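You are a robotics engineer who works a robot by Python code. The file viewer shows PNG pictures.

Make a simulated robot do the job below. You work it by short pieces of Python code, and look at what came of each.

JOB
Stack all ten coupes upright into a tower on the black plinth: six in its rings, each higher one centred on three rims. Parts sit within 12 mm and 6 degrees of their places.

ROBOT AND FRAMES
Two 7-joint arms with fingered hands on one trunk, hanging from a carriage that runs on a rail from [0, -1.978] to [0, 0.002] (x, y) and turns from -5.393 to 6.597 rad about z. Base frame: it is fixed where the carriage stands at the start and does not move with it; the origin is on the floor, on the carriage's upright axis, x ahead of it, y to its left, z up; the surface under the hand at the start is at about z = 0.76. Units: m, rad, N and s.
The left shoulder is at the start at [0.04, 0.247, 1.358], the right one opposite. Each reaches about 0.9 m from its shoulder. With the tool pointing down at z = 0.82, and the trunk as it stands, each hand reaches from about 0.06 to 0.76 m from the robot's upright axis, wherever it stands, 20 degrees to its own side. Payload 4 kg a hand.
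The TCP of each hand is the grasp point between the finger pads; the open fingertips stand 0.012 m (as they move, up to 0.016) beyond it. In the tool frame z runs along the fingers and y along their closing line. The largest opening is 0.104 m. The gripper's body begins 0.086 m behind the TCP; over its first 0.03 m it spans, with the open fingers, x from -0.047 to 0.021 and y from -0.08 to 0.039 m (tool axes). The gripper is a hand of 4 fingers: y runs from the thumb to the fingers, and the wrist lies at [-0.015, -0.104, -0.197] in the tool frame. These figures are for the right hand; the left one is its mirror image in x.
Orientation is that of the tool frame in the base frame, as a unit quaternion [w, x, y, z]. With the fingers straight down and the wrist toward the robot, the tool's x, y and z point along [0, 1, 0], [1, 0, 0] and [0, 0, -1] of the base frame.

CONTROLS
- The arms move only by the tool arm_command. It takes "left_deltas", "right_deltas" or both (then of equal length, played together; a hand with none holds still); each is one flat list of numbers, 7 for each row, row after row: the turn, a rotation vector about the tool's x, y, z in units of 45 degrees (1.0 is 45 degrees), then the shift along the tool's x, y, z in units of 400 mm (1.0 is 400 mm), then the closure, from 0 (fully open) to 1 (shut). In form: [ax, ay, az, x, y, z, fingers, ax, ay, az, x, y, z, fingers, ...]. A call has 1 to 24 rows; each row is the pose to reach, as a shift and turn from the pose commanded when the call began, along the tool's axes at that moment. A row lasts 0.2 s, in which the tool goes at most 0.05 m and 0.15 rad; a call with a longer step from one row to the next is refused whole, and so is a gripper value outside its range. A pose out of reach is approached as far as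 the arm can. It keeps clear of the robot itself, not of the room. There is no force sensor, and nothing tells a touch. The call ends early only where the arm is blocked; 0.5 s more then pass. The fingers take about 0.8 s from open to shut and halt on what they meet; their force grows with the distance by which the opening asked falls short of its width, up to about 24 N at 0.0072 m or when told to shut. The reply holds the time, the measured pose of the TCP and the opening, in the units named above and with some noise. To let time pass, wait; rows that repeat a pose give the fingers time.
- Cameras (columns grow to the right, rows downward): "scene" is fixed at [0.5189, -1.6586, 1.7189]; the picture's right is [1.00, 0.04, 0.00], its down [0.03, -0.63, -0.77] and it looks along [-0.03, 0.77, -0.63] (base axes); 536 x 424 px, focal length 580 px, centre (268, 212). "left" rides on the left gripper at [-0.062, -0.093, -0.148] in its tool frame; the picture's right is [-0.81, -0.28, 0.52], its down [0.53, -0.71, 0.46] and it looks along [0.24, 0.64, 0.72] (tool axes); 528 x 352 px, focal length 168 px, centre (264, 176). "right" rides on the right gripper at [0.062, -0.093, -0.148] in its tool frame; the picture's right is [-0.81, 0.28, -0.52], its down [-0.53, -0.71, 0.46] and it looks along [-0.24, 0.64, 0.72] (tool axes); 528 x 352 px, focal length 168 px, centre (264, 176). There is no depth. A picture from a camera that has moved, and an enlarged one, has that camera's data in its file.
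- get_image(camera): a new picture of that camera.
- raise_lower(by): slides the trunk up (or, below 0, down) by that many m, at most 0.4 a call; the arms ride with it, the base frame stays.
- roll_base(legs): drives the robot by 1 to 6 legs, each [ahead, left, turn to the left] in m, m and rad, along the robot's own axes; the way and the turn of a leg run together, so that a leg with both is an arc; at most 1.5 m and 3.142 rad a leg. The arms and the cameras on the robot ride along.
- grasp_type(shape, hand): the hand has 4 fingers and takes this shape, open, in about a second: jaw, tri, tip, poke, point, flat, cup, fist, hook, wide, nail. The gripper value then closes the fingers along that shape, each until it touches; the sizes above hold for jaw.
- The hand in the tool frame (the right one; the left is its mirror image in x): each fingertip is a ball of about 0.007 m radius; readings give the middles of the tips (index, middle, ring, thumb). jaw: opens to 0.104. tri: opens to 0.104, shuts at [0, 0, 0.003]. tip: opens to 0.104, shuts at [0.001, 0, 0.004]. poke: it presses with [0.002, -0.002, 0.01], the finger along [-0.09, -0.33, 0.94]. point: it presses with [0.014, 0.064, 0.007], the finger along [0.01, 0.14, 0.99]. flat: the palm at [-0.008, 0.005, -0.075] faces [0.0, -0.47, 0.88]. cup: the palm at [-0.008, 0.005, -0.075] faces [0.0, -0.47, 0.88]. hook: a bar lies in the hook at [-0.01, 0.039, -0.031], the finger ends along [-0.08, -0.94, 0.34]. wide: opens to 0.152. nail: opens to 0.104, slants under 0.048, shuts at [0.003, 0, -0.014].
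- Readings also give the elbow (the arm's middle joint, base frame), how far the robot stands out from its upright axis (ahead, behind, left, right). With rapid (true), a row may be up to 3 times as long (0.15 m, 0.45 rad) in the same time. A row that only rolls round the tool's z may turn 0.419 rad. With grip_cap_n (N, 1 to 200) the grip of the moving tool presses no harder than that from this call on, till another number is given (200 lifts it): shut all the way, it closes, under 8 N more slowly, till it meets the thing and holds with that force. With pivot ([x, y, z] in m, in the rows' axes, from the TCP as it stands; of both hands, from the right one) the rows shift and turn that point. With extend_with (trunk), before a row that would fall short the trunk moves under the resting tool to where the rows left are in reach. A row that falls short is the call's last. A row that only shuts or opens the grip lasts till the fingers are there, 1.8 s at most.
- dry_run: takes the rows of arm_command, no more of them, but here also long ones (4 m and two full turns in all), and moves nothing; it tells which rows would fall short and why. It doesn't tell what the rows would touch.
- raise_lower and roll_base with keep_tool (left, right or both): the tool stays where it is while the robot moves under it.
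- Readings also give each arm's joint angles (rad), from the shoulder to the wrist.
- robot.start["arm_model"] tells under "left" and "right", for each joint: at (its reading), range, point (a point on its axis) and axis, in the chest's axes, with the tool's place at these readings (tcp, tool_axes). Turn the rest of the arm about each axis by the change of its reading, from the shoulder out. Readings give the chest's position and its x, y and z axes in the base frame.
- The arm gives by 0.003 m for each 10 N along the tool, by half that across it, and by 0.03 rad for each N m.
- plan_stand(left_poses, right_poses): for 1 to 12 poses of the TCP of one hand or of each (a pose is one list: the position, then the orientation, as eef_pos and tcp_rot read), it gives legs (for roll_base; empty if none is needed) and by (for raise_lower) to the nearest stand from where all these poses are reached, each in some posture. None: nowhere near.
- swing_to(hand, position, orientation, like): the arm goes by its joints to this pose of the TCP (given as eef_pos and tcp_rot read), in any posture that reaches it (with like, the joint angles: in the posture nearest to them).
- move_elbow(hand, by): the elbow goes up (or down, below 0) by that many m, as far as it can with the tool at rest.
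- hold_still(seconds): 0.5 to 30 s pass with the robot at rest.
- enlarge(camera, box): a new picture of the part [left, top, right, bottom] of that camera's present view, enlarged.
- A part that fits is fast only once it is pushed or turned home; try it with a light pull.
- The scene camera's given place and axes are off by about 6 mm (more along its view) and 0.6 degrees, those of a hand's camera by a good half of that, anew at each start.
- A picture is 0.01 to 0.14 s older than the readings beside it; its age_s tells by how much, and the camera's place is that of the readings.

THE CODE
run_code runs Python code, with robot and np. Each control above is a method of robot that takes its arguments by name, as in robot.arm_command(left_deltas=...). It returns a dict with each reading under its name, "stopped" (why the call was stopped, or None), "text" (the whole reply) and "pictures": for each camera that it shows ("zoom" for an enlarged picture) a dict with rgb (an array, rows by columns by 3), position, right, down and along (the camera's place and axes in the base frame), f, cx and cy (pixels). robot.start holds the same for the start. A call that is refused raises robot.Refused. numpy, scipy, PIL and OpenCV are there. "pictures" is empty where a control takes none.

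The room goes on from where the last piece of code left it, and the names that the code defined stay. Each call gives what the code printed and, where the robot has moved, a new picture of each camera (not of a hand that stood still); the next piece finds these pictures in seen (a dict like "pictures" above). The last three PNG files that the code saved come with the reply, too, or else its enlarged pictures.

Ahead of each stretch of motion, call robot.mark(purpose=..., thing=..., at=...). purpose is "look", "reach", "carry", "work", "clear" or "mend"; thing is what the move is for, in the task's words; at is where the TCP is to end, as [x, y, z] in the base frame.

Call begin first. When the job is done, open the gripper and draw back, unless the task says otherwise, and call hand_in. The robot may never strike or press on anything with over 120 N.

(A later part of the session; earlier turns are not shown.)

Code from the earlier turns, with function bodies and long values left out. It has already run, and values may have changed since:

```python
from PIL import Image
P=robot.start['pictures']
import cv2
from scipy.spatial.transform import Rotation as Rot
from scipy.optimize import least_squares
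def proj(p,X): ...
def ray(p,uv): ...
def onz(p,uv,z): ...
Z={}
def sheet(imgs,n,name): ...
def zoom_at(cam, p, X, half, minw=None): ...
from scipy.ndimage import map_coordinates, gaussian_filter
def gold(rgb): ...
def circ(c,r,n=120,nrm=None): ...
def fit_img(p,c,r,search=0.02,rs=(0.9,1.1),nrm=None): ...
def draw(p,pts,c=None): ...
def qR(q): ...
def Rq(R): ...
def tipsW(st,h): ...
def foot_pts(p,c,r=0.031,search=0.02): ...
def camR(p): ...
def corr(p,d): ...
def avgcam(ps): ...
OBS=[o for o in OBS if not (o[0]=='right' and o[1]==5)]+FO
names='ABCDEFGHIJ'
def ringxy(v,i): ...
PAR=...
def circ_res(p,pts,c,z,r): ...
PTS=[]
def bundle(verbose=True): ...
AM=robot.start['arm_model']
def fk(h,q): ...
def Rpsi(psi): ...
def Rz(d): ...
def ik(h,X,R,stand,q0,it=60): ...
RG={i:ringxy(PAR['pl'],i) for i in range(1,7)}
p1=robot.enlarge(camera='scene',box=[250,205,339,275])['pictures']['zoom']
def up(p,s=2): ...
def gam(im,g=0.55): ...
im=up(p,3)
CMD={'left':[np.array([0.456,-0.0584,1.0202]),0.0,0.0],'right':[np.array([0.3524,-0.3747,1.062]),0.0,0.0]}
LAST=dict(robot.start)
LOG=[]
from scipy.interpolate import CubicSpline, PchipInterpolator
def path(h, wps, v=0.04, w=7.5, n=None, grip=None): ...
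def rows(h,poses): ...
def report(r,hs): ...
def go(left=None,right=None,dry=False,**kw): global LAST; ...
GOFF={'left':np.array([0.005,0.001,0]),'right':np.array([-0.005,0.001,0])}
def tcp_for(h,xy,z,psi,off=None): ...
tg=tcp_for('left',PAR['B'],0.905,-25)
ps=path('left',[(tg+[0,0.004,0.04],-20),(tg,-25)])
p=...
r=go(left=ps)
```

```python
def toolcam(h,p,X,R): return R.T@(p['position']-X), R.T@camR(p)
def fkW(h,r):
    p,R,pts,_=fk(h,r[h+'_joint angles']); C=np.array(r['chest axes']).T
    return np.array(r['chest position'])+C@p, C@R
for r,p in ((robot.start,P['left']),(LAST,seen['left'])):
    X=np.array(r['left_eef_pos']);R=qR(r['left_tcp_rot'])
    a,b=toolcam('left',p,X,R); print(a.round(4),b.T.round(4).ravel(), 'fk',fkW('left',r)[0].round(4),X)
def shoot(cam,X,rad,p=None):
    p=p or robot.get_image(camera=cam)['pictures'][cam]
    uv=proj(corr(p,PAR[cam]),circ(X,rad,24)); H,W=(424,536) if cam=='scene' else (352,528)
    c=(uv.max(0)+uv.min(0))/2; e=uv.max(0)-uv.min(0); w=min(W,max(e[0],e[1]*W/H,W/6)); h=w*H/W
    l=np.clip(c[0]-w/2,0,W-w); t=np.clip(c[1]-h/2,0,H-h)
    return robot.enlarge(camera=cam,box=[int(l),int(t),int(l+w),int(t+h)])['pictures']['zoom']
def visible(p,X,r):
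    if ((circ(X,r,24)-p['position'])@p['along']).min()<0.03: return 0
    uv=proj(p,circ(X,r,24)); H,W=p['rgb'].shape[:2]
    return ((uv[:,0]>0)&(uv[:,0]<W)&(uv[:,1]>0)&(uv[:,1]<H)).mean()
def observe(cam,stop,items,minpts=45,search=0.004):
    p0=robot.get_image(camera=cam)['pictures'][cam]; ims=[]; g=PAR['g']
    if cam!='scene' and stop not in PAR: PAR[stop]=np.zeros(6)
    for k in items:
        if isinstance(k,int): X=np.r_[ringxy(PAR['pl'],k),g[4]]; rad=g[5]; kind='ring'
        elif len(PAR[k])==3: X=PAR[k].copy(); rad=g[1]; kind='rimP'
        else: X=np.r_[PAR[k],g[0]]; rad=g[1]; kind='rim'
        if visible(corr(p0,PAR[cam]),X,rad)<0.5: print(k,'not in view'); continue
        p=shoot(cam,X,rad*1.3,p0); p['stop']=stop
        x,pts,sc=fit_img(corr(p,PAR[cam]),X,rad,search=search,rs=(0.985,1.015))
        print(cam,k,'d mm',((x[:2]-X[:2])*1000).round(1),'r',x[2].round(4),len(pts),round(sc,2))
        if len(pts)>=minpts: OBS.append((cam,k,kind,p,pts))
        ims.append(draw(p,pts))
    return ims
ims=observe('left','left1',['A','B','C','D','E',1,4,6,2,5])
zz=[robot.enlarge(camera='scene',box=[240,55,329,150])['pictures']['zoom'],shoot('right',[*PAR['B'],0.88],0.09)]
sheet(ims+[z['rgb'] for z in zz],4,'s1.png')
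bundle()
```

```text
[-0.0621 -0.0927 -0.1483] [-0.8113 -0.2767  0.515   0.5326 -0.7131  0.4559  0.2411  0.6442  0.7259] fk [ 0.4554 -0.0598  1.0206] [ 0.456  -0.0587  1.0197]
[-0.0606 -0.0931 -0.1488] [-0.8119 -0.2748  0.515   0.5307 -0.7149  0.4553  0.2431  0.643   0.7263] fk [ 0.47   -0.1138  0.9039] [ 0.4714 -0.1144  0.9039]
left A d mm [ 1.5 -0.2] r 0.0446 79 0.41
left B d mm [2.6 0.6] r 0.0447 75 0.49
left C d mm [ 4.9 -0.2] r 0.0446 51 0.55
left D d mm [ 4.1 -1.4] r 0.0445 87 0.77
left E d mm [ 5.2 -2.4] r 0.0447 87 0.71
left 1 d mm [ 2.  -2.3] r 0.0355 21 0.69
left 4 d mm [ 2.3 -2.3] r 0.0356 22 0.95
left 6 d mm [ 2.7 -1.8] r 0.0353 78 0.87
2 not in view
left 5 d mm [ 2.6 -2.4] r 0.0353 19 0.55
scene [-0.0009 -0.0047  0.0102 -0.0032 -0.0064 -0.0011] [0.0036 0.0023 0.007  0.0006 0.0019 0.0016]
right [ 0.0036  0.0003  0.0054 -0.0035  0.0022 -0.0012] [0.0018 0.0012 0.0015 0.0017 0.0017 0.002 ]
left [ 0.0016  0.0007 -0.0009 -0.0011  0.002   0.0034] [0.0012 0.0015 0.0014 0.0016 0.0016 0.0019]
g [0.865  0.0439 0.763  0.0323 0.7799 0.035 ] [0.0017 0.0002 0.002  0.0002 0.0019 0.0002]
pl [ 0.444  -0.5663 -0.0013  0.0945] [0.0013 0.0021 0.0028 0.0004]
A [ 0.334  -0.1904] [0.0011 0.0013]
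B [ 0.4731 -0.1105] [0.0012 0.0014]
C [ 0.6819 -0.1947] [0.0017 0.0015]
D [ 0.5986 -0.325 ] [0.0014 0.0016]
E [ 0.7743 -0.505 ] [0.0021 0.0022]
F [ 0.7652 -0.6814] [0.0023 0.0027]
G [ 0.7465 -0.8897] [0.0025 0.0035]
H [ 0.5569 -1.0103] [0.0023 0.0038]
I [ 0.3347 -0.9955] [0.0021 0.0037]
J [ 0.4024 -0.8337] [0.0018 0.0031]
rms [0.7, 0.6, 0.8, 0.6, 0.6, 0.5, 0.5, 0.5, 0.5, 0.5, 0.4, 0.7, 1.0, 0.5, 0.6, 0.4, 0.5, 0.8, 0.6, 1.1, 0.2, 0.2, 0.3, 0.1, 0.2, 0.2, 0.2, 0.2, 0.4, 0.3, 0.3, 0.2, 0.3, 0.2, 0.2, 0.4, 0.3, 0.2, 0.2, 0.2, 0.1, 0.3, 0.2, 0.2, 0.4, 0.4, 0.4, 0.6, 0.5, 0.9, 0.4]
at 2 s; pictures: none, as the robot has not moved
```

```python
import inspect
MOUNT={'left':(np.array([-0.062,-0.093,-0.148]),np.array([[-0.8113,-0.2762,0.5155],[0.5326,-0.7134,0.4555],[0.2422,0.6441,0.7256]]).T),
       'right':(np.array([0.062,-0.093,-0.148]),np.array([[-0.8113,0.2762,-0.5155],[-0.5326,-0.7134,0.4555],[-0.2422,0.6441,0.7256]]).T)}
for h in MOUNT:
    U,_,Vt=np.linalg.svd(MOUNT[h][1]); MOUNT[h]=(MOUNT[h][0],U@Vt)
def toolpose(h,p):
    # tool pose implied by the camera data given with a picture
    R=camR(p)@MOUNT[h][1].T; return p['position']-R@MOUNT[h][0],R
def bundle(verbose=True):
    keys=list(PAR); sz=[len(PAR[k]) for k in keys]; idx=np.cumsum([0]+sz)
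    def un(x): return {k:x[idx[i]:idx[i+1]] for i,k in enumerate(keys)}
    isstop=lambda k:(k[:5]=='right' and k!='right') or (k[:4]=='left' and k!='left')
    def res(x,split=False):
        v=un(x); out=[]; g=v['g']
        for o in OBS:
            nm,k,kind,p,pts=o[:5]; pts=pts[::3]
            d=v[nm]
            if nm!='scene': d=d+v[p.get('stop',nm+'0')]
            q=corr(p,d)
            if kind=='rim': r=circ_res(q,pts,v[k],g[0],g[1])
            elif kind=='foot': r=circ_res(q,pts,v[k],g[2],g[3])
            elif kind=='ring': r=circ_res(q,pts,ringxy(v['pl'],k),g[4],g[5])
            elif kind=='rimP': r=circ_res(q,pts,v[k][:2],v[k][2],g[1])
            out.append(r/(2. if kind in('rim','rimP') else 3.))
        if split: return out
        for nm,p,uv,X,sg in PTS: out.append((proj(corr(p,v[nm]),X)[0]-uv)/sg)
        out.append(v['scene']/np.array([.005,.005,.01,.008,.008,.008]))
        for h in ('right','left'): out.append(v[h]/np.array([.003,.003,.005,.005,.005,.005]))
        for k in keys:
            if isstop(k): out.append(v[k]/np.array([.001]*3+[.0015]*3))
        return np.concatenate(out)
    x0=np.concatenate([PAR[k] for k in keys])
    s=least_squares(res,x0,loss='soft_l1',f_scale=1.5,x_scale=0.001,max_nfev=12)
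    PAR.update(un(s.x)); C=np.linalg.pinv(s.jac.T@s.jac); sd=un(np.sqrt(np.diag(C)))
    if verbose:
        for k in keys:
            if verbose==2 or not (isstop(k) or k in names): print(k,PAR[k].round(4),sd[k].round(4))
        print('worst rms',max(round(float(np.sqrt((r**2).mean())*2),1) for r in res(s.x,True)))
bundle(2)
def rim3d(q,pts,X0,tilt=True):
    def f(x):
        n=np.array([x[3],x[4],1.]); n/=np.linalg.norm(n); c=x[:3]
        d=ray(q,pts); t=((c-q['position'])@n)/(d@n); Y=q['position']+d*t[:,None]-c
        e=Y/np.linalg.norm(Y,axis=1)[:,None]; Y=c+e*PAR['g'][1]; u=proj(q,Y); tt=proj(q,Y+np.cross(n,e)*1e-4)-u; tt/=np.linalg.norm(tt,axis=1)[:,None]
        w=pts-u; return np.r_[w[:,0]*tt[:,1]-w[:,1]*tt[:,0],x[3:]*(1 if tilt else 1e5)]
    s=least_squares(f,np.r_[X0,0,0],loss='soft_l1',f_scale=0.7,x_scale=[.001]*3+[.02]*2); return s.x,np.sqrt((s.fun**2).mean())
def intool(h,Xguess,search=0.008,name=None):
    p=shoot(h,Xguess,0.058); q=corr(p,PAR[h]); X,R=toolpose(h,p)
    x,pts,sc=fit_img(q,Xguess,PAR['g'][1],search=search,rs=(0.97,1.03))
    o={}
    for tl in (False,True):
        x,rms=rim3d(q,pts,Xguess,tl); o[tl]=(R.T@(x[:3]-X),x)
        print(h,'rim in tool mm',(o[tl][0]*1000).round(1),'world',x[:3].round(4),'tilt deg',np.degrees(x[3:]).round(1),'rms',round(rms,2),len(pts))
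    print('tcp by camera',X.round(4))
    return o,draw(p,pts)
o,im=intool('left',np.r_[PAR['B'],PAR['g'][0]])
sheet([ims[1],ims[3]]+[z['rgb'] for z in zz],2,'s1.png')
```

```text
scene [-0.0006 -0.0029  0.0034 -0.0031 -0.0065 -0.0012] [0.0036 0.0025 0.0077 0.0007 0.0019 0.0017]
right [ 0.0032  0.0005  0.0042 -0.0033  0.0019 -0.0012] [0.0023 0.0015 0.0019 0.0021 0.0021 0.0022]
left [ 0.0008  0.0017 -0.0011 -0.0011  0.0018  0.0032] [0.0016 0.0021 0.0017 0.0018 0.0018 0.0021]
g [0.8638 0.0441 0.7613 0.0325 0.7783 0.0351] [0.002  0.0002 0.0023 0.0002 0.0022 0.0002]
pl [ 0.4441 -0.5672 -0.0011  0.095 ] [0.0015 0.0024 0.0029 0.0005]
A [ 0.3334 -0.1894] [0.0014 0.002 ]
B [ 0.4733 -0.1091] [0.0015 0.0022]
C [ 0.6832 -0.1937] [0.002  0.0022]
D [ 0.5994 -0.3246] [0.0017 0.0021]
E [ 0.7761 -0.5056] [0.0024 0.0025]
F [ 0.7669 -0.6829] [0.0025 0.003 ]
G [ 0.7481 -0.8922] [0.0027 0.0037]
H [ 0.5577 -1.0135] [0.0023 0.0042]
I [ 0.3343 -0.9986] [0.0022 0.0041]
J [ 0.4024 -0.836 ] [0.0018 0.0034]
right0 [ 0.0003  0.0001  0.0001 -0.0003  0.0002 -0.0001] [0.001  0.001  0.001  0.0015 0.0015 0.0014]
left0 [-0.0005 -0.0003 -0.0002 -0.0002 -0.0005  0.0004] [0.0009 0.0008 0.0008 0.0011 0.0013 0.0011]
left1 [ 0.0006  0.0004  0.0002  0.0001  0.0007 -0.0001] [0.0009 0.0009 0.0008 0.0011 0.0013 0.0011]
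worst rms 1.1
left rim in tool mm [ 4.2  0.3 40.3] world [ 0.4739 -0.109   0.8644] tilt deg [-0.  0.] rms 0.33 75
left rim in tool mm [ 4.3  0.6 41. ] world [ 0.4742 -0.109   0.8636] tilt deg [-0.3  0.3] rms 0.31 75
tcp by camera [ 0.4717 -0.1129  0.9046]
at 2 s; pictures: s1.png
```

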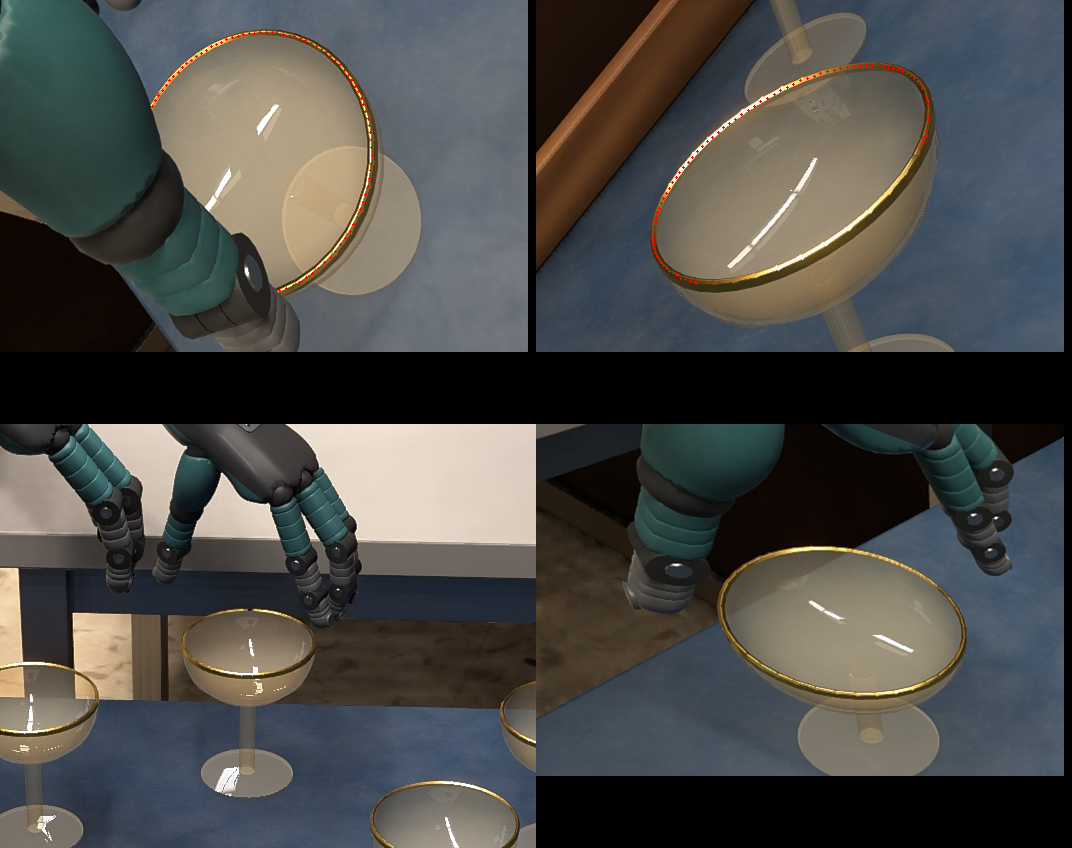

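```python
h='left'
tg=CMD[h][0]+Rpsi(CMD[h][1])@np.array([-0.0006,-0.0006,0.045])
r=go(left=path(h,[(tg,-25)],v=0.02))
o_pre,im=intool('left',np.r_[PAR['B'],PAR['g'][0]])
def tipov(cam,p,h,s=1.5):
    q=corr(p,PAR[cam]); im=up(p,s)
    for X in tipsW(LAST,h):
        uv=proj(q,X)[0]*s; rr=0.007*q['f']/((X-q['position'])@q['along'])*s
        cv2.circle(im,(int(uv[0]),int(uv[1])),int(rr),(255,0,0),1)
    return im
zs=shoot('scene',[*PAR['B'],0.84],0.09); zr=shoot('right',[*PAR['B'],0.85],0.085)
sheet([tipov('scene',zs,'left'),tipov('right',zr,'left'),im],2,'s1.png')
```

```text
left pos [0.4691, -0.1112, 0.8595] err mm [-0.4  0.6 -0.5] rot err deg [ 0.38 -0.17  0.09] w 0.1038 q [0.487, 0.091, -1.131, 1.456, 0.049, -1.094, 0.749] elb [0.2047, 0.2513, 1.0769]
t 3.0 stopped None chest [-0.0005, -0.0016, 1.3578]
left rim in tool mm [ 4.3  1.5 -5.6] world [ 0.4733 -0.1088  0.8658] tilt deg [-0.  0.] rms 0.3 62
left rim in tool mm [ 4.4  1.6 -5.3] world [ 0.4734 -0.1088  0.8654] tilt deg [-0.   0.6] rms 0.25 62
tcp by camera [ 0.4701 -0.112   0.8601]
at 3 s; pictures: scene, left, s1.png
```

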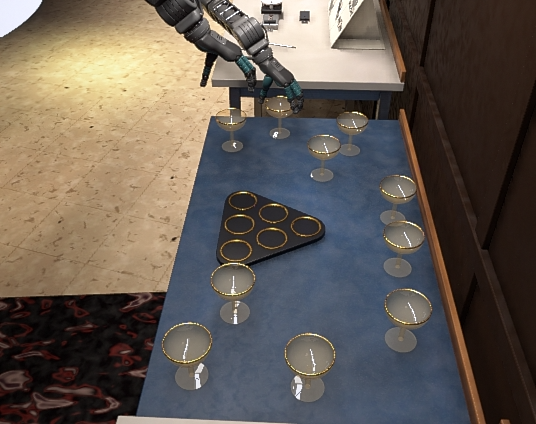

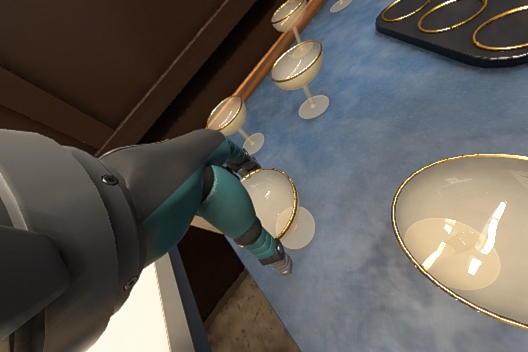

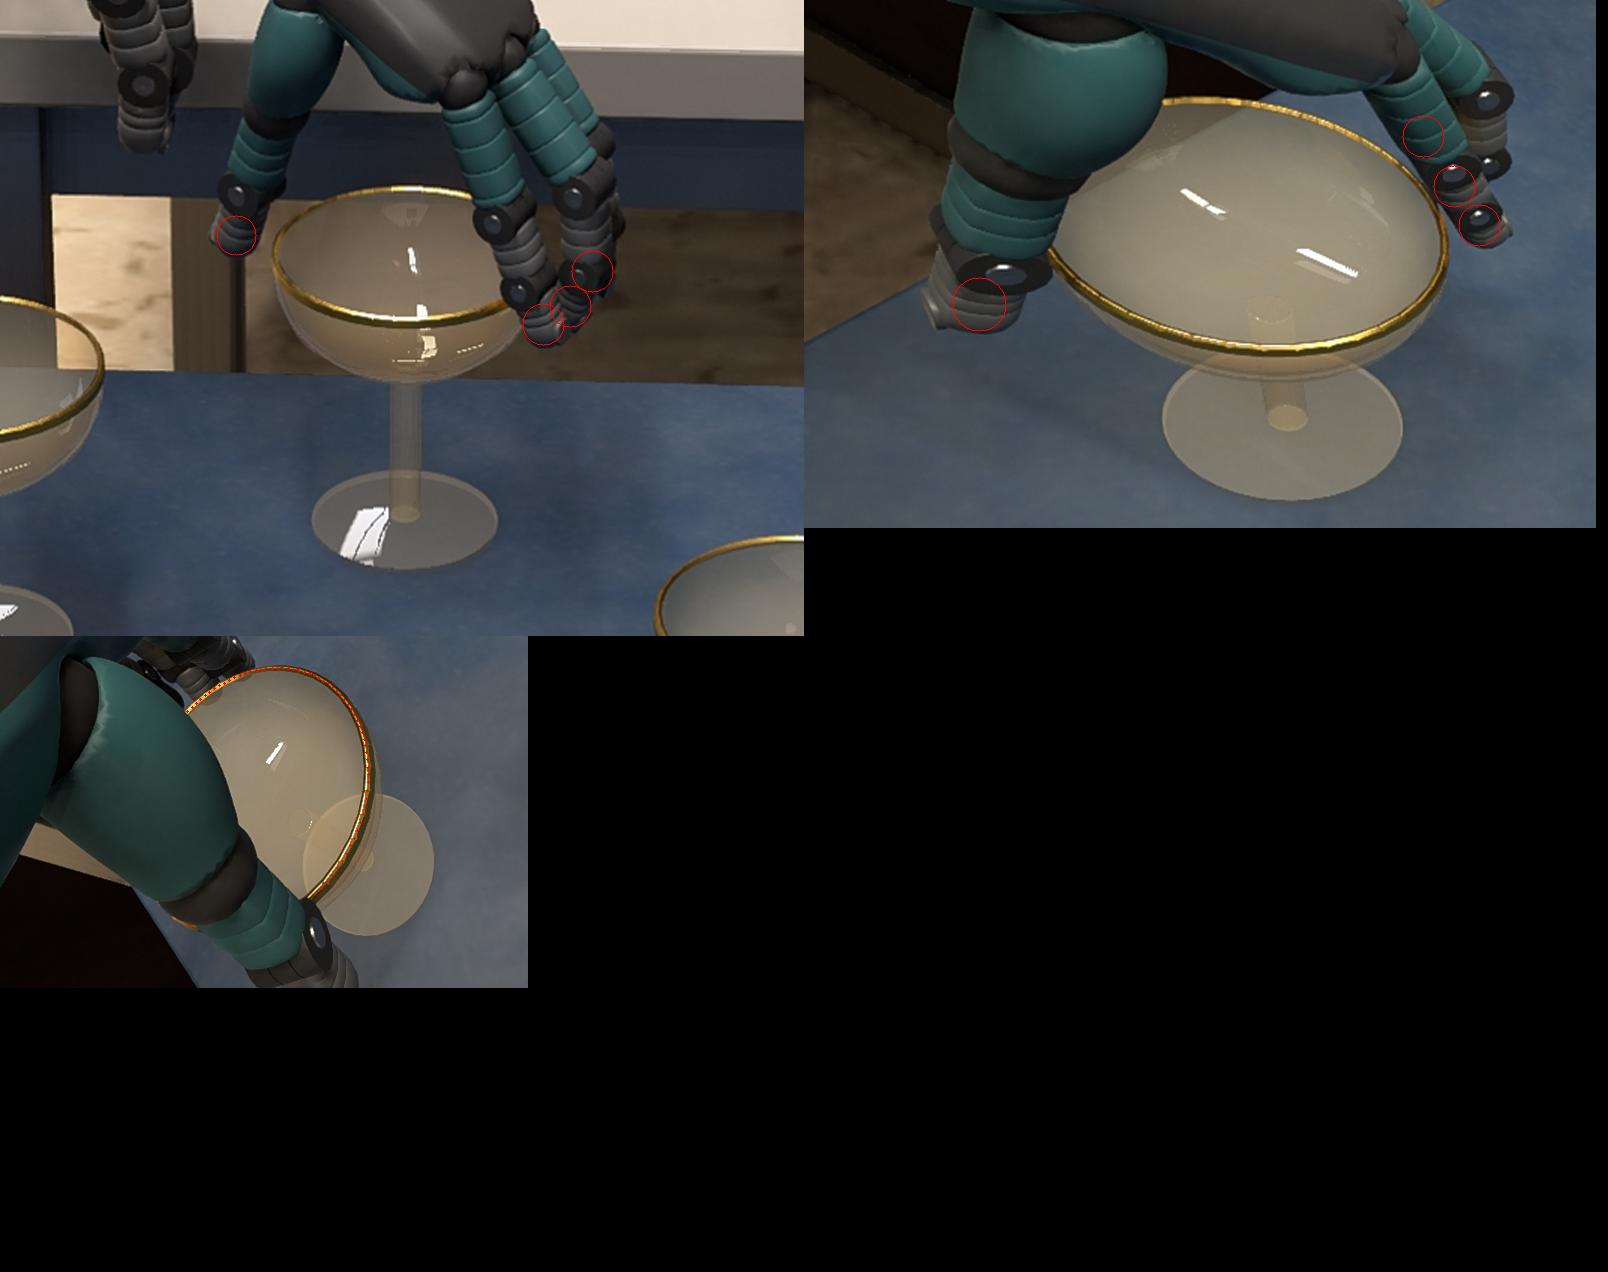

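```python
r=go(left=[(CMD['left'][0],-25,1.0)],grip_cap_n=7)
print(r['left_fingertips'])
o_g,im=intool('left',np.r_[PAR['B'],PAR['g'][0]])
zs2=shoot('scene',[*PAR['B'],0.84],0.09); zr2=shoot('right',[*PAR['B'],0.85],0.085)
sheet([tipov('scene',zs2,'left'),tipov('right',zr2,'left'),im],2,'s1.png')
```

```text
left pos [0.4692, -0.1113, 0.8597] err mm [-0.3  0.5 -0.3] rot err deg [ 0.34 -0.32  0.09] w 0.0825 q [0.487, 0.091, -1.131, 1.456, 0.049, -1.094, 0.749] elb [0.2047, 0.2513, 1.0769]
t 4.1 stopped None chest [-0.0005, -0.0016, 1.3578]
[[-0.0056, 0.0464, 0.0041], [0.0105, 0.0502, 0.0033], [0.0272, 0.0455, -0.0003], [-0.0003, -0.0508, 0.003]]
left rim in tool mm [ 4.7 -1.5 -6.1] world [ 0.4708 -0.1073  0.8664] tilt deg [0. 0.] rms 0.38 61
left rim in tool mm [ 5.1 -0.  -3.6] world [ 0.4723 -0.1076  0.8639] tilt deg [-0.8  1.2] rms 0.3 61
tcp by camera [ 0.4702 -0.1122  0.8603]
at 4 s; pictures: scene, left, s1.png
```

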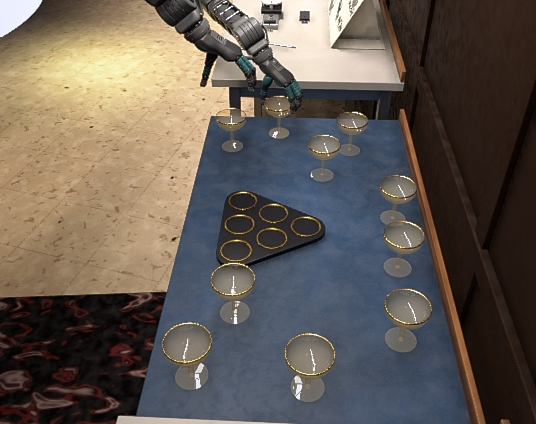

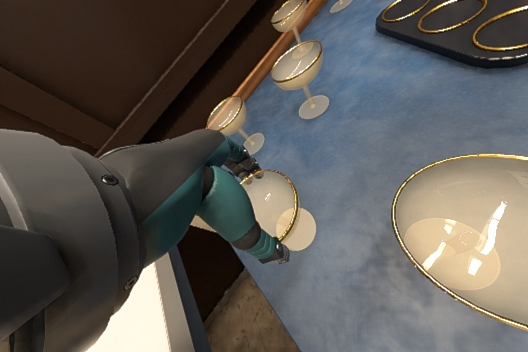

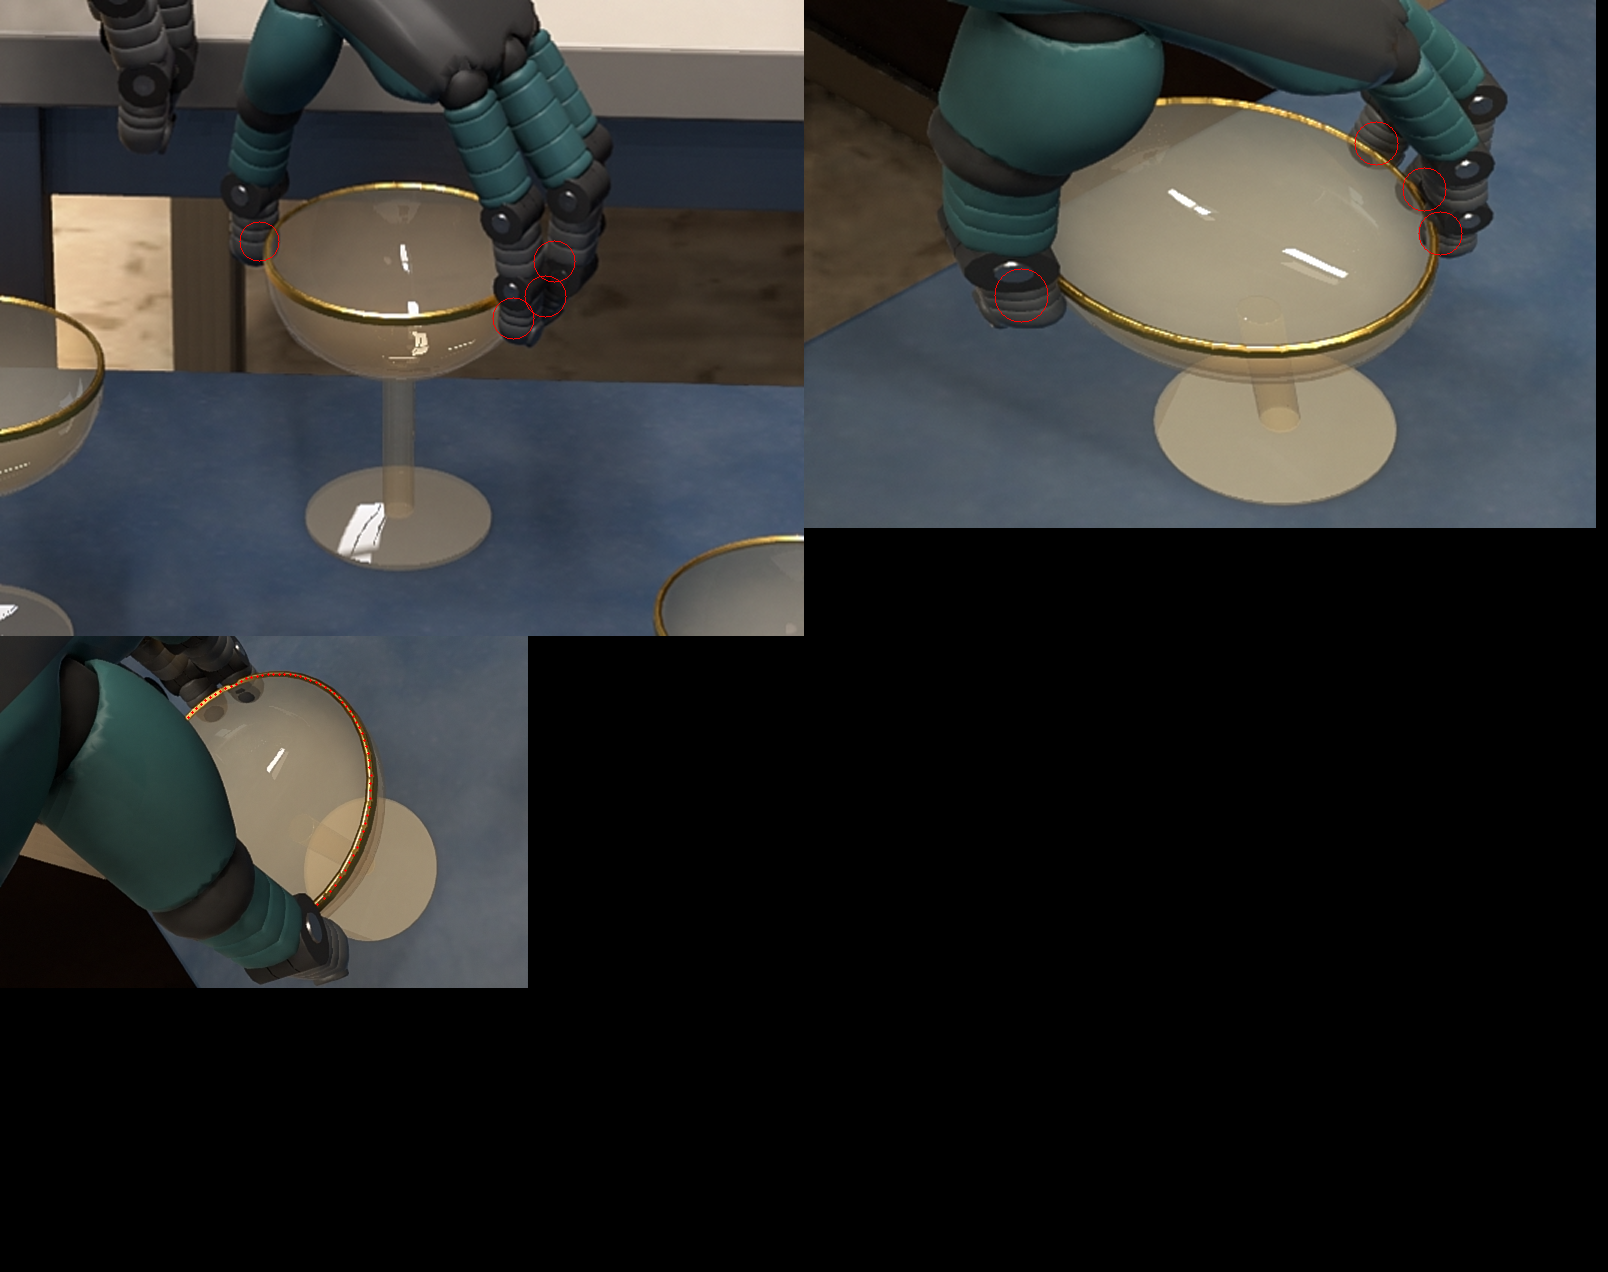

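```python
ZG_B=CMD['left'][0][2]
robot.mark(purpose='carry',thing='coupe',at=[0.468,-0.617,0.876])
r=go(left=path('left',[(CMD['left'][0]+[0,0,0.06],-25)],v=0.025))
o_l,im=intool('left',np.r_[PAR['B']+[-0.002,0.001],PAR['g'][0]+0.06])
zs3=shoot('scene',[*PAR['B'],0.89],0.09)
if r['left_gripper_width']>0.07 and abs(o_l[False][0][2])<0.012:
    r=robot.roll_base(legs=[[0,-0.508,0]]); LAST=r; print(r['text'])
sheet([zs3['rgb'],im],2,'s1.png')
```

```text
left pos [0.4694, -0.1122, 0.9207] err mm [-0.1 -0.4  0.7] rot err deg [ 0.34 -0.32  0.09] w 0.0816 q [0.518, 0.103, -1.089, 1.606, 0.094, -1.251, 0.712] elb [0.2121, 0.253, 1.0799]
t 5.4 stopped None chest [-0.0005, -0.0017, 1.3578]
left rim in tool mm [ 4.9 -1.1 -6.3] world [ 0.4714 -0.1079  0.9288] tilt deg [-0.  0.] rms 0.33 58
left rim in tool mm [ 5.5  1.1 -2.7] world [ 0.4738 -0.1083  0.9251] tilt deg [-1.4  1.3] rms 0.21 58
tcp by camera [ 0.4704 -0.1128  0.9224]
time: 8.6
left_eef_pos: [0.4705, -0.6127, 0.9229]
left_tcp_rot: [-0.001, 0.837, 0.547, 0.003]
left_gripper_width: 0.081
left_shape: jaw
left_fingertips: [[-0.0056, 0.0464, 0.0041], [0.0105, 0.0502, 0.0033], [0.0272, 0.0446, 0.0005], [-0.0004, -0.0482, 0.0034]]
left_joint angles: [0.518, 0.103, -1.089, 1.606, 0.094, -1.251, 0.712]
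left_elbow: [0.2087, -0.2508, 1.0836]
right_eef_pos: [0.3598, -0.8791, 1.0616]
right_tcp_rot: [0.0, 0.7, 0.714, 0.0]
right_gripper_width: 0.1037
right_shape: jaw
right_fingertips: [[0.0057, 0.0575, 0.0027], [-0.01, 0.0592, 0.0039], [-0.0283, 0.0588, -0.0002], [-0.0003, -0.0593, 0.0021]]
right_joint angles: [0.047, 2.149, -0.689, 2.508, 0.38, -0.49, 1.674]
right_elbow: [0.067, -1.0433, 1.5191]
trunk travel left (down, up): [-0.48, 0.283]
robot x, y, heading: [-0.0044, -0.51, 0.025]
stands out: [0.544, 0.094, 0.322, 0.612]
chest position: [0.0002, -0.5116, 1.3584]
chest axes: [[0.9998, 0.021, -0.0001], [-0.021, 0.9998, -0.0002], [0.0001, 0.0002, 1.0]]
at 9 s; pictures: scene, right, left, s1.png
```

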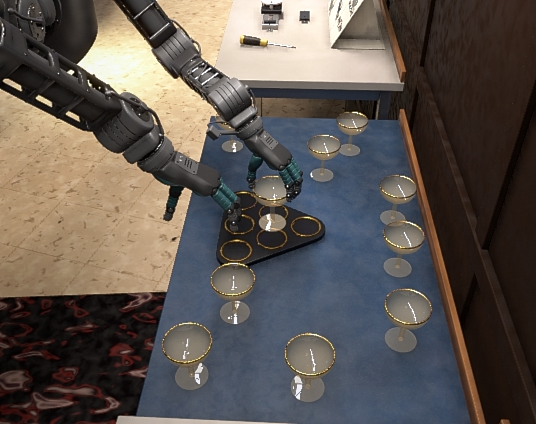

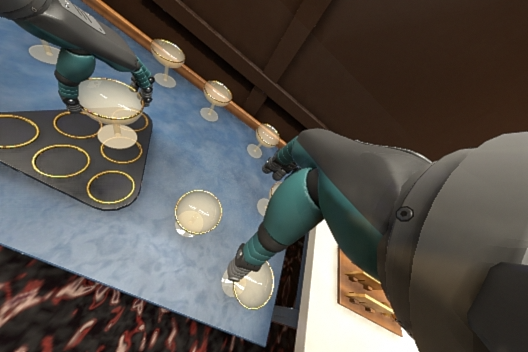

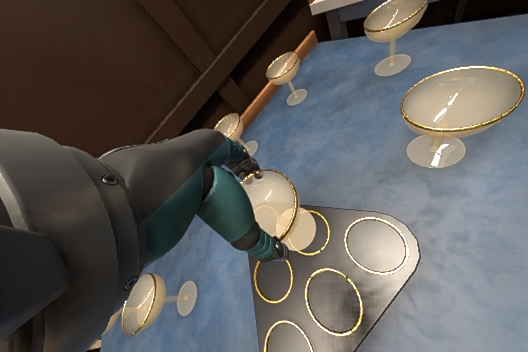

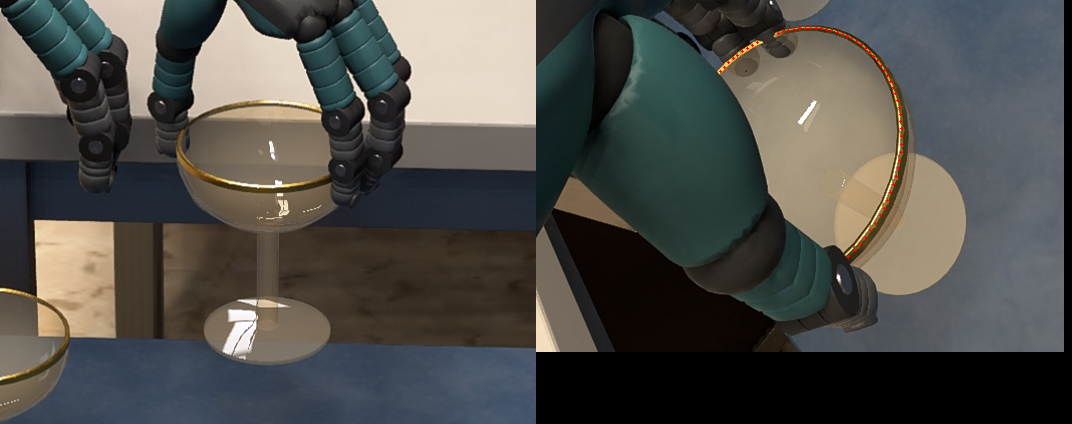

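```python
def ride(dx,dy,dh,o=np.zeros(2)):
    for h in CMD:
        p=CMD[h][0].copy(); p[:2]=Rz(dh)[:2,:2]@(p[:2]-o)+o+[dx,dy]; CMD[h][0]=p; CMD[h][1]+=dh
ride(0.0,-0.510,1.2); report(LAST,['left','right'])
ims=observe('right','right1',[1,2,3,5,'E','F','G','J','I'],search=0.006)+observe('left','left2',[1,2,4,'C','D','E','F','H'],search=0.006)
sheet(ims,5,'s1.png')
bundle(2)
```

```text
left pos [0.4705, -0.6127, 0.9229] err mm [-1.2 -0.8  2.9] rot err deg [ 0.28 -0.23  0.13] w 0.081 q [0.518, 0.103, -1.089, 1.606, 0.094, -1.251, 0.712] elb [0.2087, -0.2508, 1.0836]
right pos [0.3598, -0.8791, 1.0616] err mm [-0.4 -1.9 -0.4] rot err deg [ 0.    0.   -0.07] w 0.1037 q [0.047, 2.149, -0.689, 2.508, 0.38, -0.49, 1.674] elb [0.067, -1.0433, 1.5191]
t 8.6 stopped None chest [0.0002, -0.5116, 1.3584]
right 1 d mm [ 0.9 -0.8] r 0.0348 58 0.56
right 2 d mm [ 0.4 -0.2] r 0.0355 80 0.98
right 3 d mm [ 0.5 -0.5] r 0.0355 88 0.97
right 5 d mm [ 0.6 -0.4] r 0.0355 69 0.67
right E d mm [ 1.1 -0.7] r 0.0443 107 0.71
right F d mm [ 0.5 -1.2] r 0.0443 101 0.68
right G d mm [-0.3 -1. ] r 0.0442 99 0.63
right J d mm [ 0.  -1.3] r 0.0439 119 0.58
right I d mm [ 0.6 -0.7] r 0.044 74 0.43
1 not in view
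left 2 d mm [ 1.6 -0.1] r 0.0357 100 0.89
left 4 d mm [1.9 0.3] r 0.0355 52 0.7
left C d mm [ -7.7 -28.3] r 0.0632 0 0.0
left D d mm [3.2 1.6] r 0.0443 90 0.6
left E d mm [-6. -6.] r 0.0434 0 0.0
left F d mm [ 4.6 -1.3] r 0.0447 61 0.47
left H d mm [ 3.  -4.5] r 0.0444 40 0.57
scene [ 0.0008 -0.0016  0.0008 -0.0027 -0.0072 -0.0017] [0.0025 0.0016 0.0035 0.0005 0.0013 0.0011]
right [ 0.0032  0.0002  0.0036 -0.0033  0.0029 -0.0026] [0.0022 0.0014 0.0016 0.0014 0.0015 0.0016]
left [ 0.0011  0.0018 -0.0011 -0.0019  0.0019  0.0026] [0.0014 0.002  0.0016 0.0013 0.0014 0.0015]
g [0.8637 0.0442 0.7611 0.0325 0.778  0.0353] [0.0017 0.0001 0.0018 0.0001 0.0018 0.0001]
pl [ 0.4446 -0.5679 -0.0005  0.0951] [0.0013 0.002  0.002  0.0002]
A [ 0.3334 -0.1895] [0.0013 0.002 ]
B [ 0.4734 -0.109 ] [0.0014 0.0021]
C [ 0.6836 -0.1936] [0.0015 0.0021]
D [ 0.5999 -0.3248] [0.0014 0.002 ]
E [ 0.7769 -0.5061] [0.0016 0.0021]
F [ 0.7678 -0.6836] [0.0017 0.0022]
G [ 0.7492 -0.8934] [0.0018 0.0023]
H [ 0.5586 -1.015 ] [0.0017 0.0023]
I [ 0.335  -1.0003] [0.0016 0.0022]
J [ 0.403  -0.8375] [0.0015 0.0021]
right0 [ 0.0006  0.0003  0.0005  0.     -0.0006  0.0004] [0.0009 0.0008 0.0008 0.0012 0.0013 0.0011]
left0 [-0.001  -0.0004 -0.0005  0.0003 -0.0006  0.0004] [0.0009 0.0007 0.0008 0.0011 0.0012 0.001 ]
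left1 [ 0.0003  0.0003  0.      0.0006  0.0003 -0.0001] [0.0008 0.0008 0.0007 0.0011 0.0012 0.001 ]
right1 [-0.0002 -0.0003 -0.0003 -0.0003  0.0009 -0.0007] [0.0009 0.0008 0.0008 0.0012 0.0013 0.0011]
left2 [ 0.0007  0.0003  0.0004 -0.0012  0.0004 -0.0002] [0.0009 0.0008 0.0007 0.0013 0.0013 0.0011]
worst rms 1.3
at 9 s; pictures: none, as the robot has not moved
```

```python
HF=PAR['g'][0]-PAR['g'][2]
def edge_pts(q,c,r,nrm,w=7):
    a=cv2.GaussianBlur(q['rgb'].astype(np.float32),(0,0),0.9)
    uv=proj(q,circ(c,r,nrm=nrm)); cc=uv.mean(0)
    tg=np.roll(uv,-1,0)-np.roll(uv,1,0); nn=np.stack([tg[:,1],-tg[:,0]],1); nn/=np.linalg.norm(nn,axis=1)[:,None]
    s=np.arange(-w,w+.01,0.25); pts=[]; g=gold(q['rgb'])
    for u,n in zip(uv,nn):
        if (u-cc)@n<0:n=-n
        l=u+np.outer(s,n)
        if l.min()<1 or l[:,0].max()>g.shape[1]-1 or l[:,1].max()>g.shape[0]-1: continue
        co=[l[:,1]-.5,l[:,0]-.5]
        if map_coordinates(g,co,order=1).max()>0.5: continue
        v=map_coordinates(a[...,0],co,order=1); d=-np.gradient(v)*4; i=d.argmax()
        if d[i]>4 and 2<i<len(s)-3: pts.append(l[i])
    return np.array(pts).reshape(-1,2)
def cres(q,pts,c,n,r):
    if len(pts)==0: return np.zeros(0)
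    d=ray(q,pts); t=((c-q['position'])@n)/(d@n); Y=q['position']+d*t[:,None]-c
    e=Y/np.linalg.norm(Y,axis=1)[:,None]; Y=c+e*r; u=proj(q,Y); tt=proj(q,Y+np.cross(n,e)*1e-4)-u; tt/=np.linalg.norm(tt,axis=1)[:,None]
    w=pts-u; return w[:,0]*tt[:,1]-w[:,1]*tt[:,0]
def foot_search(q,c,n,search=0.008):
    a=cv2.GaussianBlur(q['rgb'].astype(np.float32),(0,0),1.0)[...,0]; r=PAR['g'][3]
    def sc(x):
        ui=proj(q,circ(x,r-0.001,60,n)); uo=proj(q,circ(x,r+0.001,60,n))
        return -np.clip(map_coordinates(a,[ui[:,1]-.5,ui[:,0]-.5],order=1)-map_coordinates(a,[uo[:,1]-.5,uo[:,0]-.5],order=1),-5,20).mean()
    gr=np.arange(-search,search+1e-9,0.0007)
    return np.array(min((sc(c+[i,j,0]),tuple(c+[i,j,0])) for i in gr for j in gr)[1])
def held(X0,cams,search=0.008,quiet=False):
    # cams: list of (camera, stop or None); X0: guess of the rim's middle
    V=[];ims=[]; X0=np.array(X0,float); g=PAR['g']; HF=g[0]-g[2]; up_=np.array([0,0,1.])
    for cam,stop in cams:
        p0=robot.get_image(camera=cam)['pictures'][cam]; d=PAR[cam]+(PAR[stop] if stop else 0)
        p=corr(shoot(cam,X0,0.06,p0),d); x,pts,sc=fit_img(p,X0,g[1],search=search,rs=(0.97,1.03))
        F0=np.array([x[0],x[1],X0[2]-HF])
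        pf=corr(shoot(cam,F0,0.05,p0),d); F=foot_search(pf,F0,up_); fp=edge_pts(pf,F,g[3],up_,w=5)
        V.append((cam,p,pts,pf,fp)); ims+=[draw(p,pts),draw(pf,fp)]
    def f(x,V):
        n=np.array([x[3],x[4],1.]); n/=np.linalg.norm(n); o=[]
        for cam,p,pts,pf,fp in V: o+=[cres(p,pts,x[:3],n,g[1]),cres(pf,fp,x[:3]-n*HF,n,g[3])]
        return np.concatenate(o)
    out={}
    for nm,VV in [('all',V)]+([(v[0],[v]) for v in V] if len(V)>1 else []):
        s=least_squares(f,np.r_[X0,0,0],args=(VV,),loss='soft_l1',f_scale=0.7,x_scale=[.001]*3+[.01]*2); x=s.x
        n=np.array([x[3],x[4],1.]); n/=np.linalg.norm(n); out[nm]=(x[:3],x[:3]-n*HF,n)
        print(nm,'rim',x[:3].round(4),'foot',(x[:3]-n*HF).round(4),'tilt',np.degrees(x[3:]).round(1),'med',np.median(np.abs(s.fun)).round(2),[(len(v[2]),len(v[4])) for v in VV])
    return out,ims
out,ims=held(CMD['left'][0]+Rpsi(CMD['left'][1])@np.array([0.005,-0.001,-0.006]),[('scene',None),('right','right1'),('left','left2')])
sheet(ims,3,'s1.png'); print(ringxy(PAR['pl'],5))
```

```text
all rim [ 0.4731 -0.6088  0.9257] foot [ 0.4732 -0.6096  0.8231] tilt [-0.   0.4] med 0.78 [(77, 98), (64, 103), (59, 99)]
scene rim [ 0.4734 -0.6132  0.9292] foot [ 0.4733 -0.6136  0.8266] tilt [0.1 0.2] med 0.41 [(77, 98)]
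right rim [ 0.4732 -0.6085  0.9255] foot [ 0.4731 -0.6096  0.8229] tilt [0.1 0.6] med 0.5 [(64, 103)]
left rim [ 0.4746 -0.6093  0.9238] foot [ 0.4745 -0.6095  0.8212] tilt [0.1 0.1] med 0.56 [(59, 99)]
[ 0.47199605 -0.61545881]
at 9 s; pictures: s1.png
```

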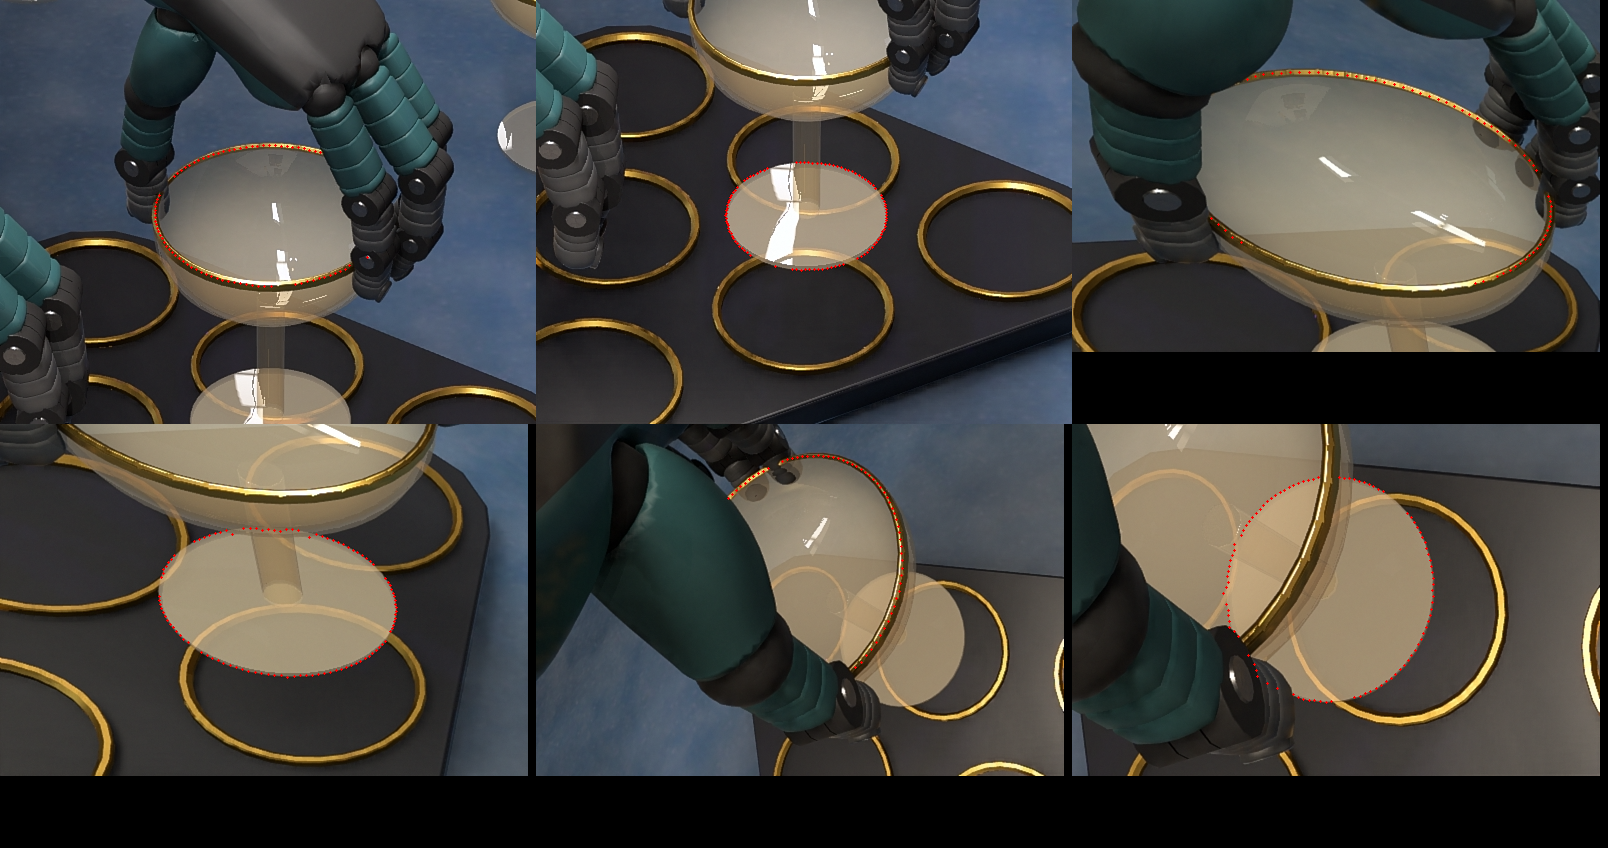

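```python
a=CMD['left'][1]; tg=CMD['left'][0]+np.r_[ringxy(PAR['pl'],5)-out['all'][1][:2],-0.046]
robot.mark(purpose='carry',thing='coupe',at=[float(x) for x in tg])
def settle(h,tg,a,pre=None,v=0.03):
    # path to 8 mm above tg, then a slow last stretch straight down
    g=CMD[h][2]; ps=path(h,(pre or [])+[(tg+[0,0,0.007],a)],v=v)
    return ps+[(tg+[0,0,0.003],a,g),(tg+[0,0,0.0008],a,g),(tg,a,g)]
r=go(left=settle('left',tg,a,v=0.02))
out,ims=held([*ringxy(PAR['pl'],5),0.8797],[('scene',None),('right','right1')],search=0.004)
sheet(ims,2,'s1.png')
```

```text
left pos [0.4695, -0.6198, 0.8751] err mm [-1.  -2.   1.1] rot err deg [ 0.35 -0.32  0.13] w 0.081 q [0.485, 0.075, -1.114, 1.484, 0.045, -1.138, 0.733] elb [0.1978, -0.2598, 1.0763]
t 10.3 stopped None chest [0.0003, -0.5119, 1.3584]
all rim [ 0.4724 -0.6155  0.8799] foot [ 0.4724 -0.6161  0.7773] tilt [0.  0.3] med 0.48 [(71, 0), (75, 12)]
scene rim [ 0.4715 -0.6011  0.8682] foot [ 0.4711 -0.5998  0.7656] tilt [ 0.2 -0.7] med 0.32 [(71, 0)]
right rim [ 0.472  -0.6158  0.8805] foot [ 0.4721 -0.6167  0.7779] tilt [-0.1  0.5] med 0.32 [(75, 12)]
at 10 s; pictures: scene, left, s1.png
```

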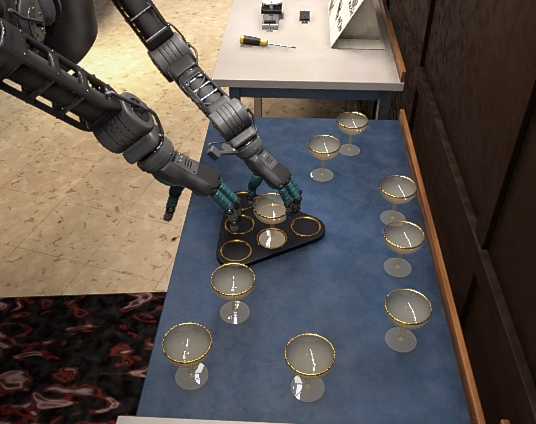

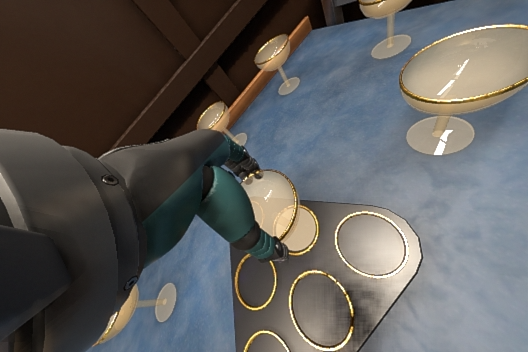

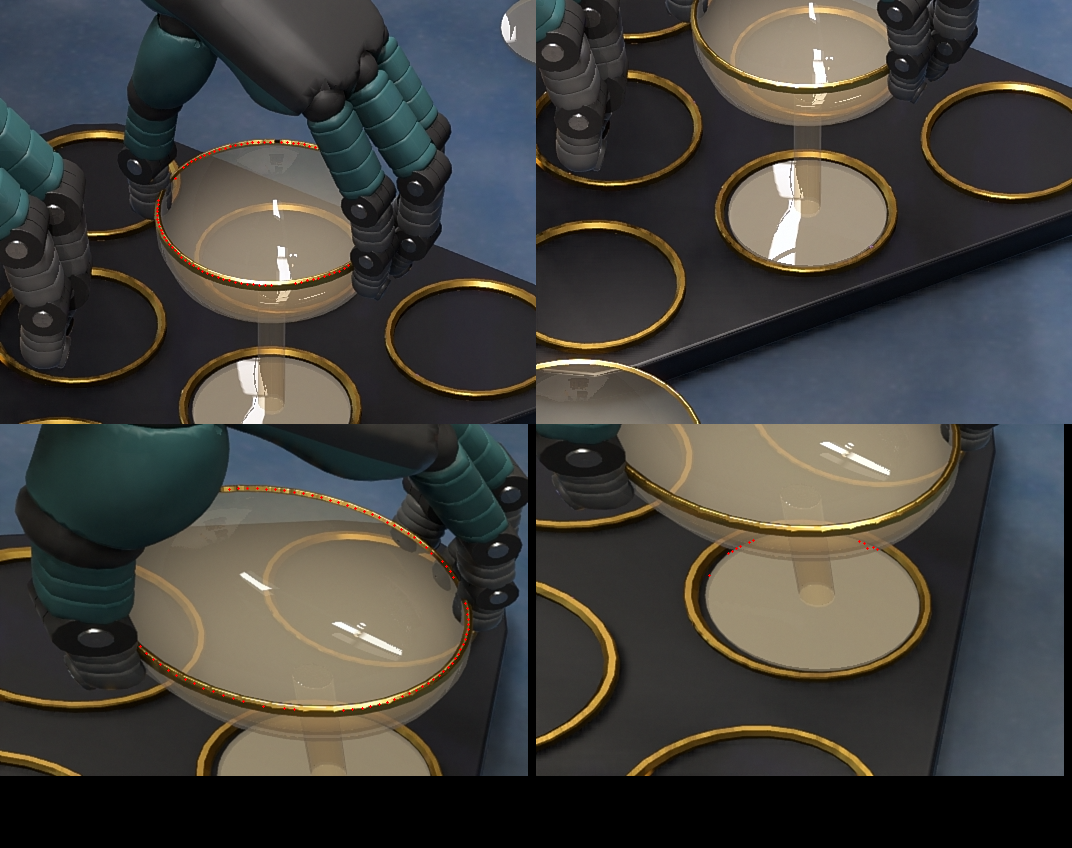

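```python
h='left'; p0=CMD[h][0]-[0,0,0.001]; a=CMD[h][1]
r=go(left=[(p0,a,1.0),(p0,a,1.0),(p0,a,0.0)])
print(r['left_fingertips'])
tgA=tcp_for('left',PAR['A'],0.905,-30,np.array([0.005,-0.0005,0]))
ps=path('left',[(p0+[0,0,0.045],a),(p0+[-0.02,0.05,0.085],a),(tgA+[0.005,-0.04,0.045],-29),(tgA,-30)],v=0.047)
print(len(ps)); print(np.array([p[0] for p in ps]).round(3))
go(left=ps,dry=True)
```

```text
left pos [0.4697, -0.6196, 0.8749] err mm [-0.8 -1.8  1.9] rot err deg [ 0.35 -0.32  0.13] w 0.0964 q [0.485, 0.075, -1.114, 1.482, 0.045, -1.136, 0.733] elb [0.1975, -0.2627, 1.0744]
t 15.8 stopped None chest [0.0003, -0.5119, 1.3584]
[[-0.0068, 0.0573, 0.0035], [0.0113, 0.059, 0.0048], [0.0269, 0.0592, 0.0007], [0.0, -0.0598, 0.0009]]
13
[[ 0.471 -0.618  0.893]
 [ 0.467 -0.609  0.936]
 [ 0.452 -0.573  0.958]
 [ 0.436 -0.53   0.958]
 [ 0.419 -0.488  0.958]
 [ 0.403 -0.446  0.957]
 [ 0.387 -0.403  0.957]
 [ 0.371 -0.36   0.956]
 [ 0.357 -0.317  0.954]
 [ 0.345 -0.274  0.952]
 [ 0.336 -0.229  0.949]
 [ 0.332 -0.202  0.917]
 [ 0.331 -0.194  0.905]]
every row is in reach
left fingertips at the last pose, as now bent (base frame): [[0.378, -0.229, 0.905], [0.387, -0.215, 0.904], [0.395, -0.201, 0.908], [0.278, -0.165, 0.906]]
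at 16 s; pictures: scene, left
```

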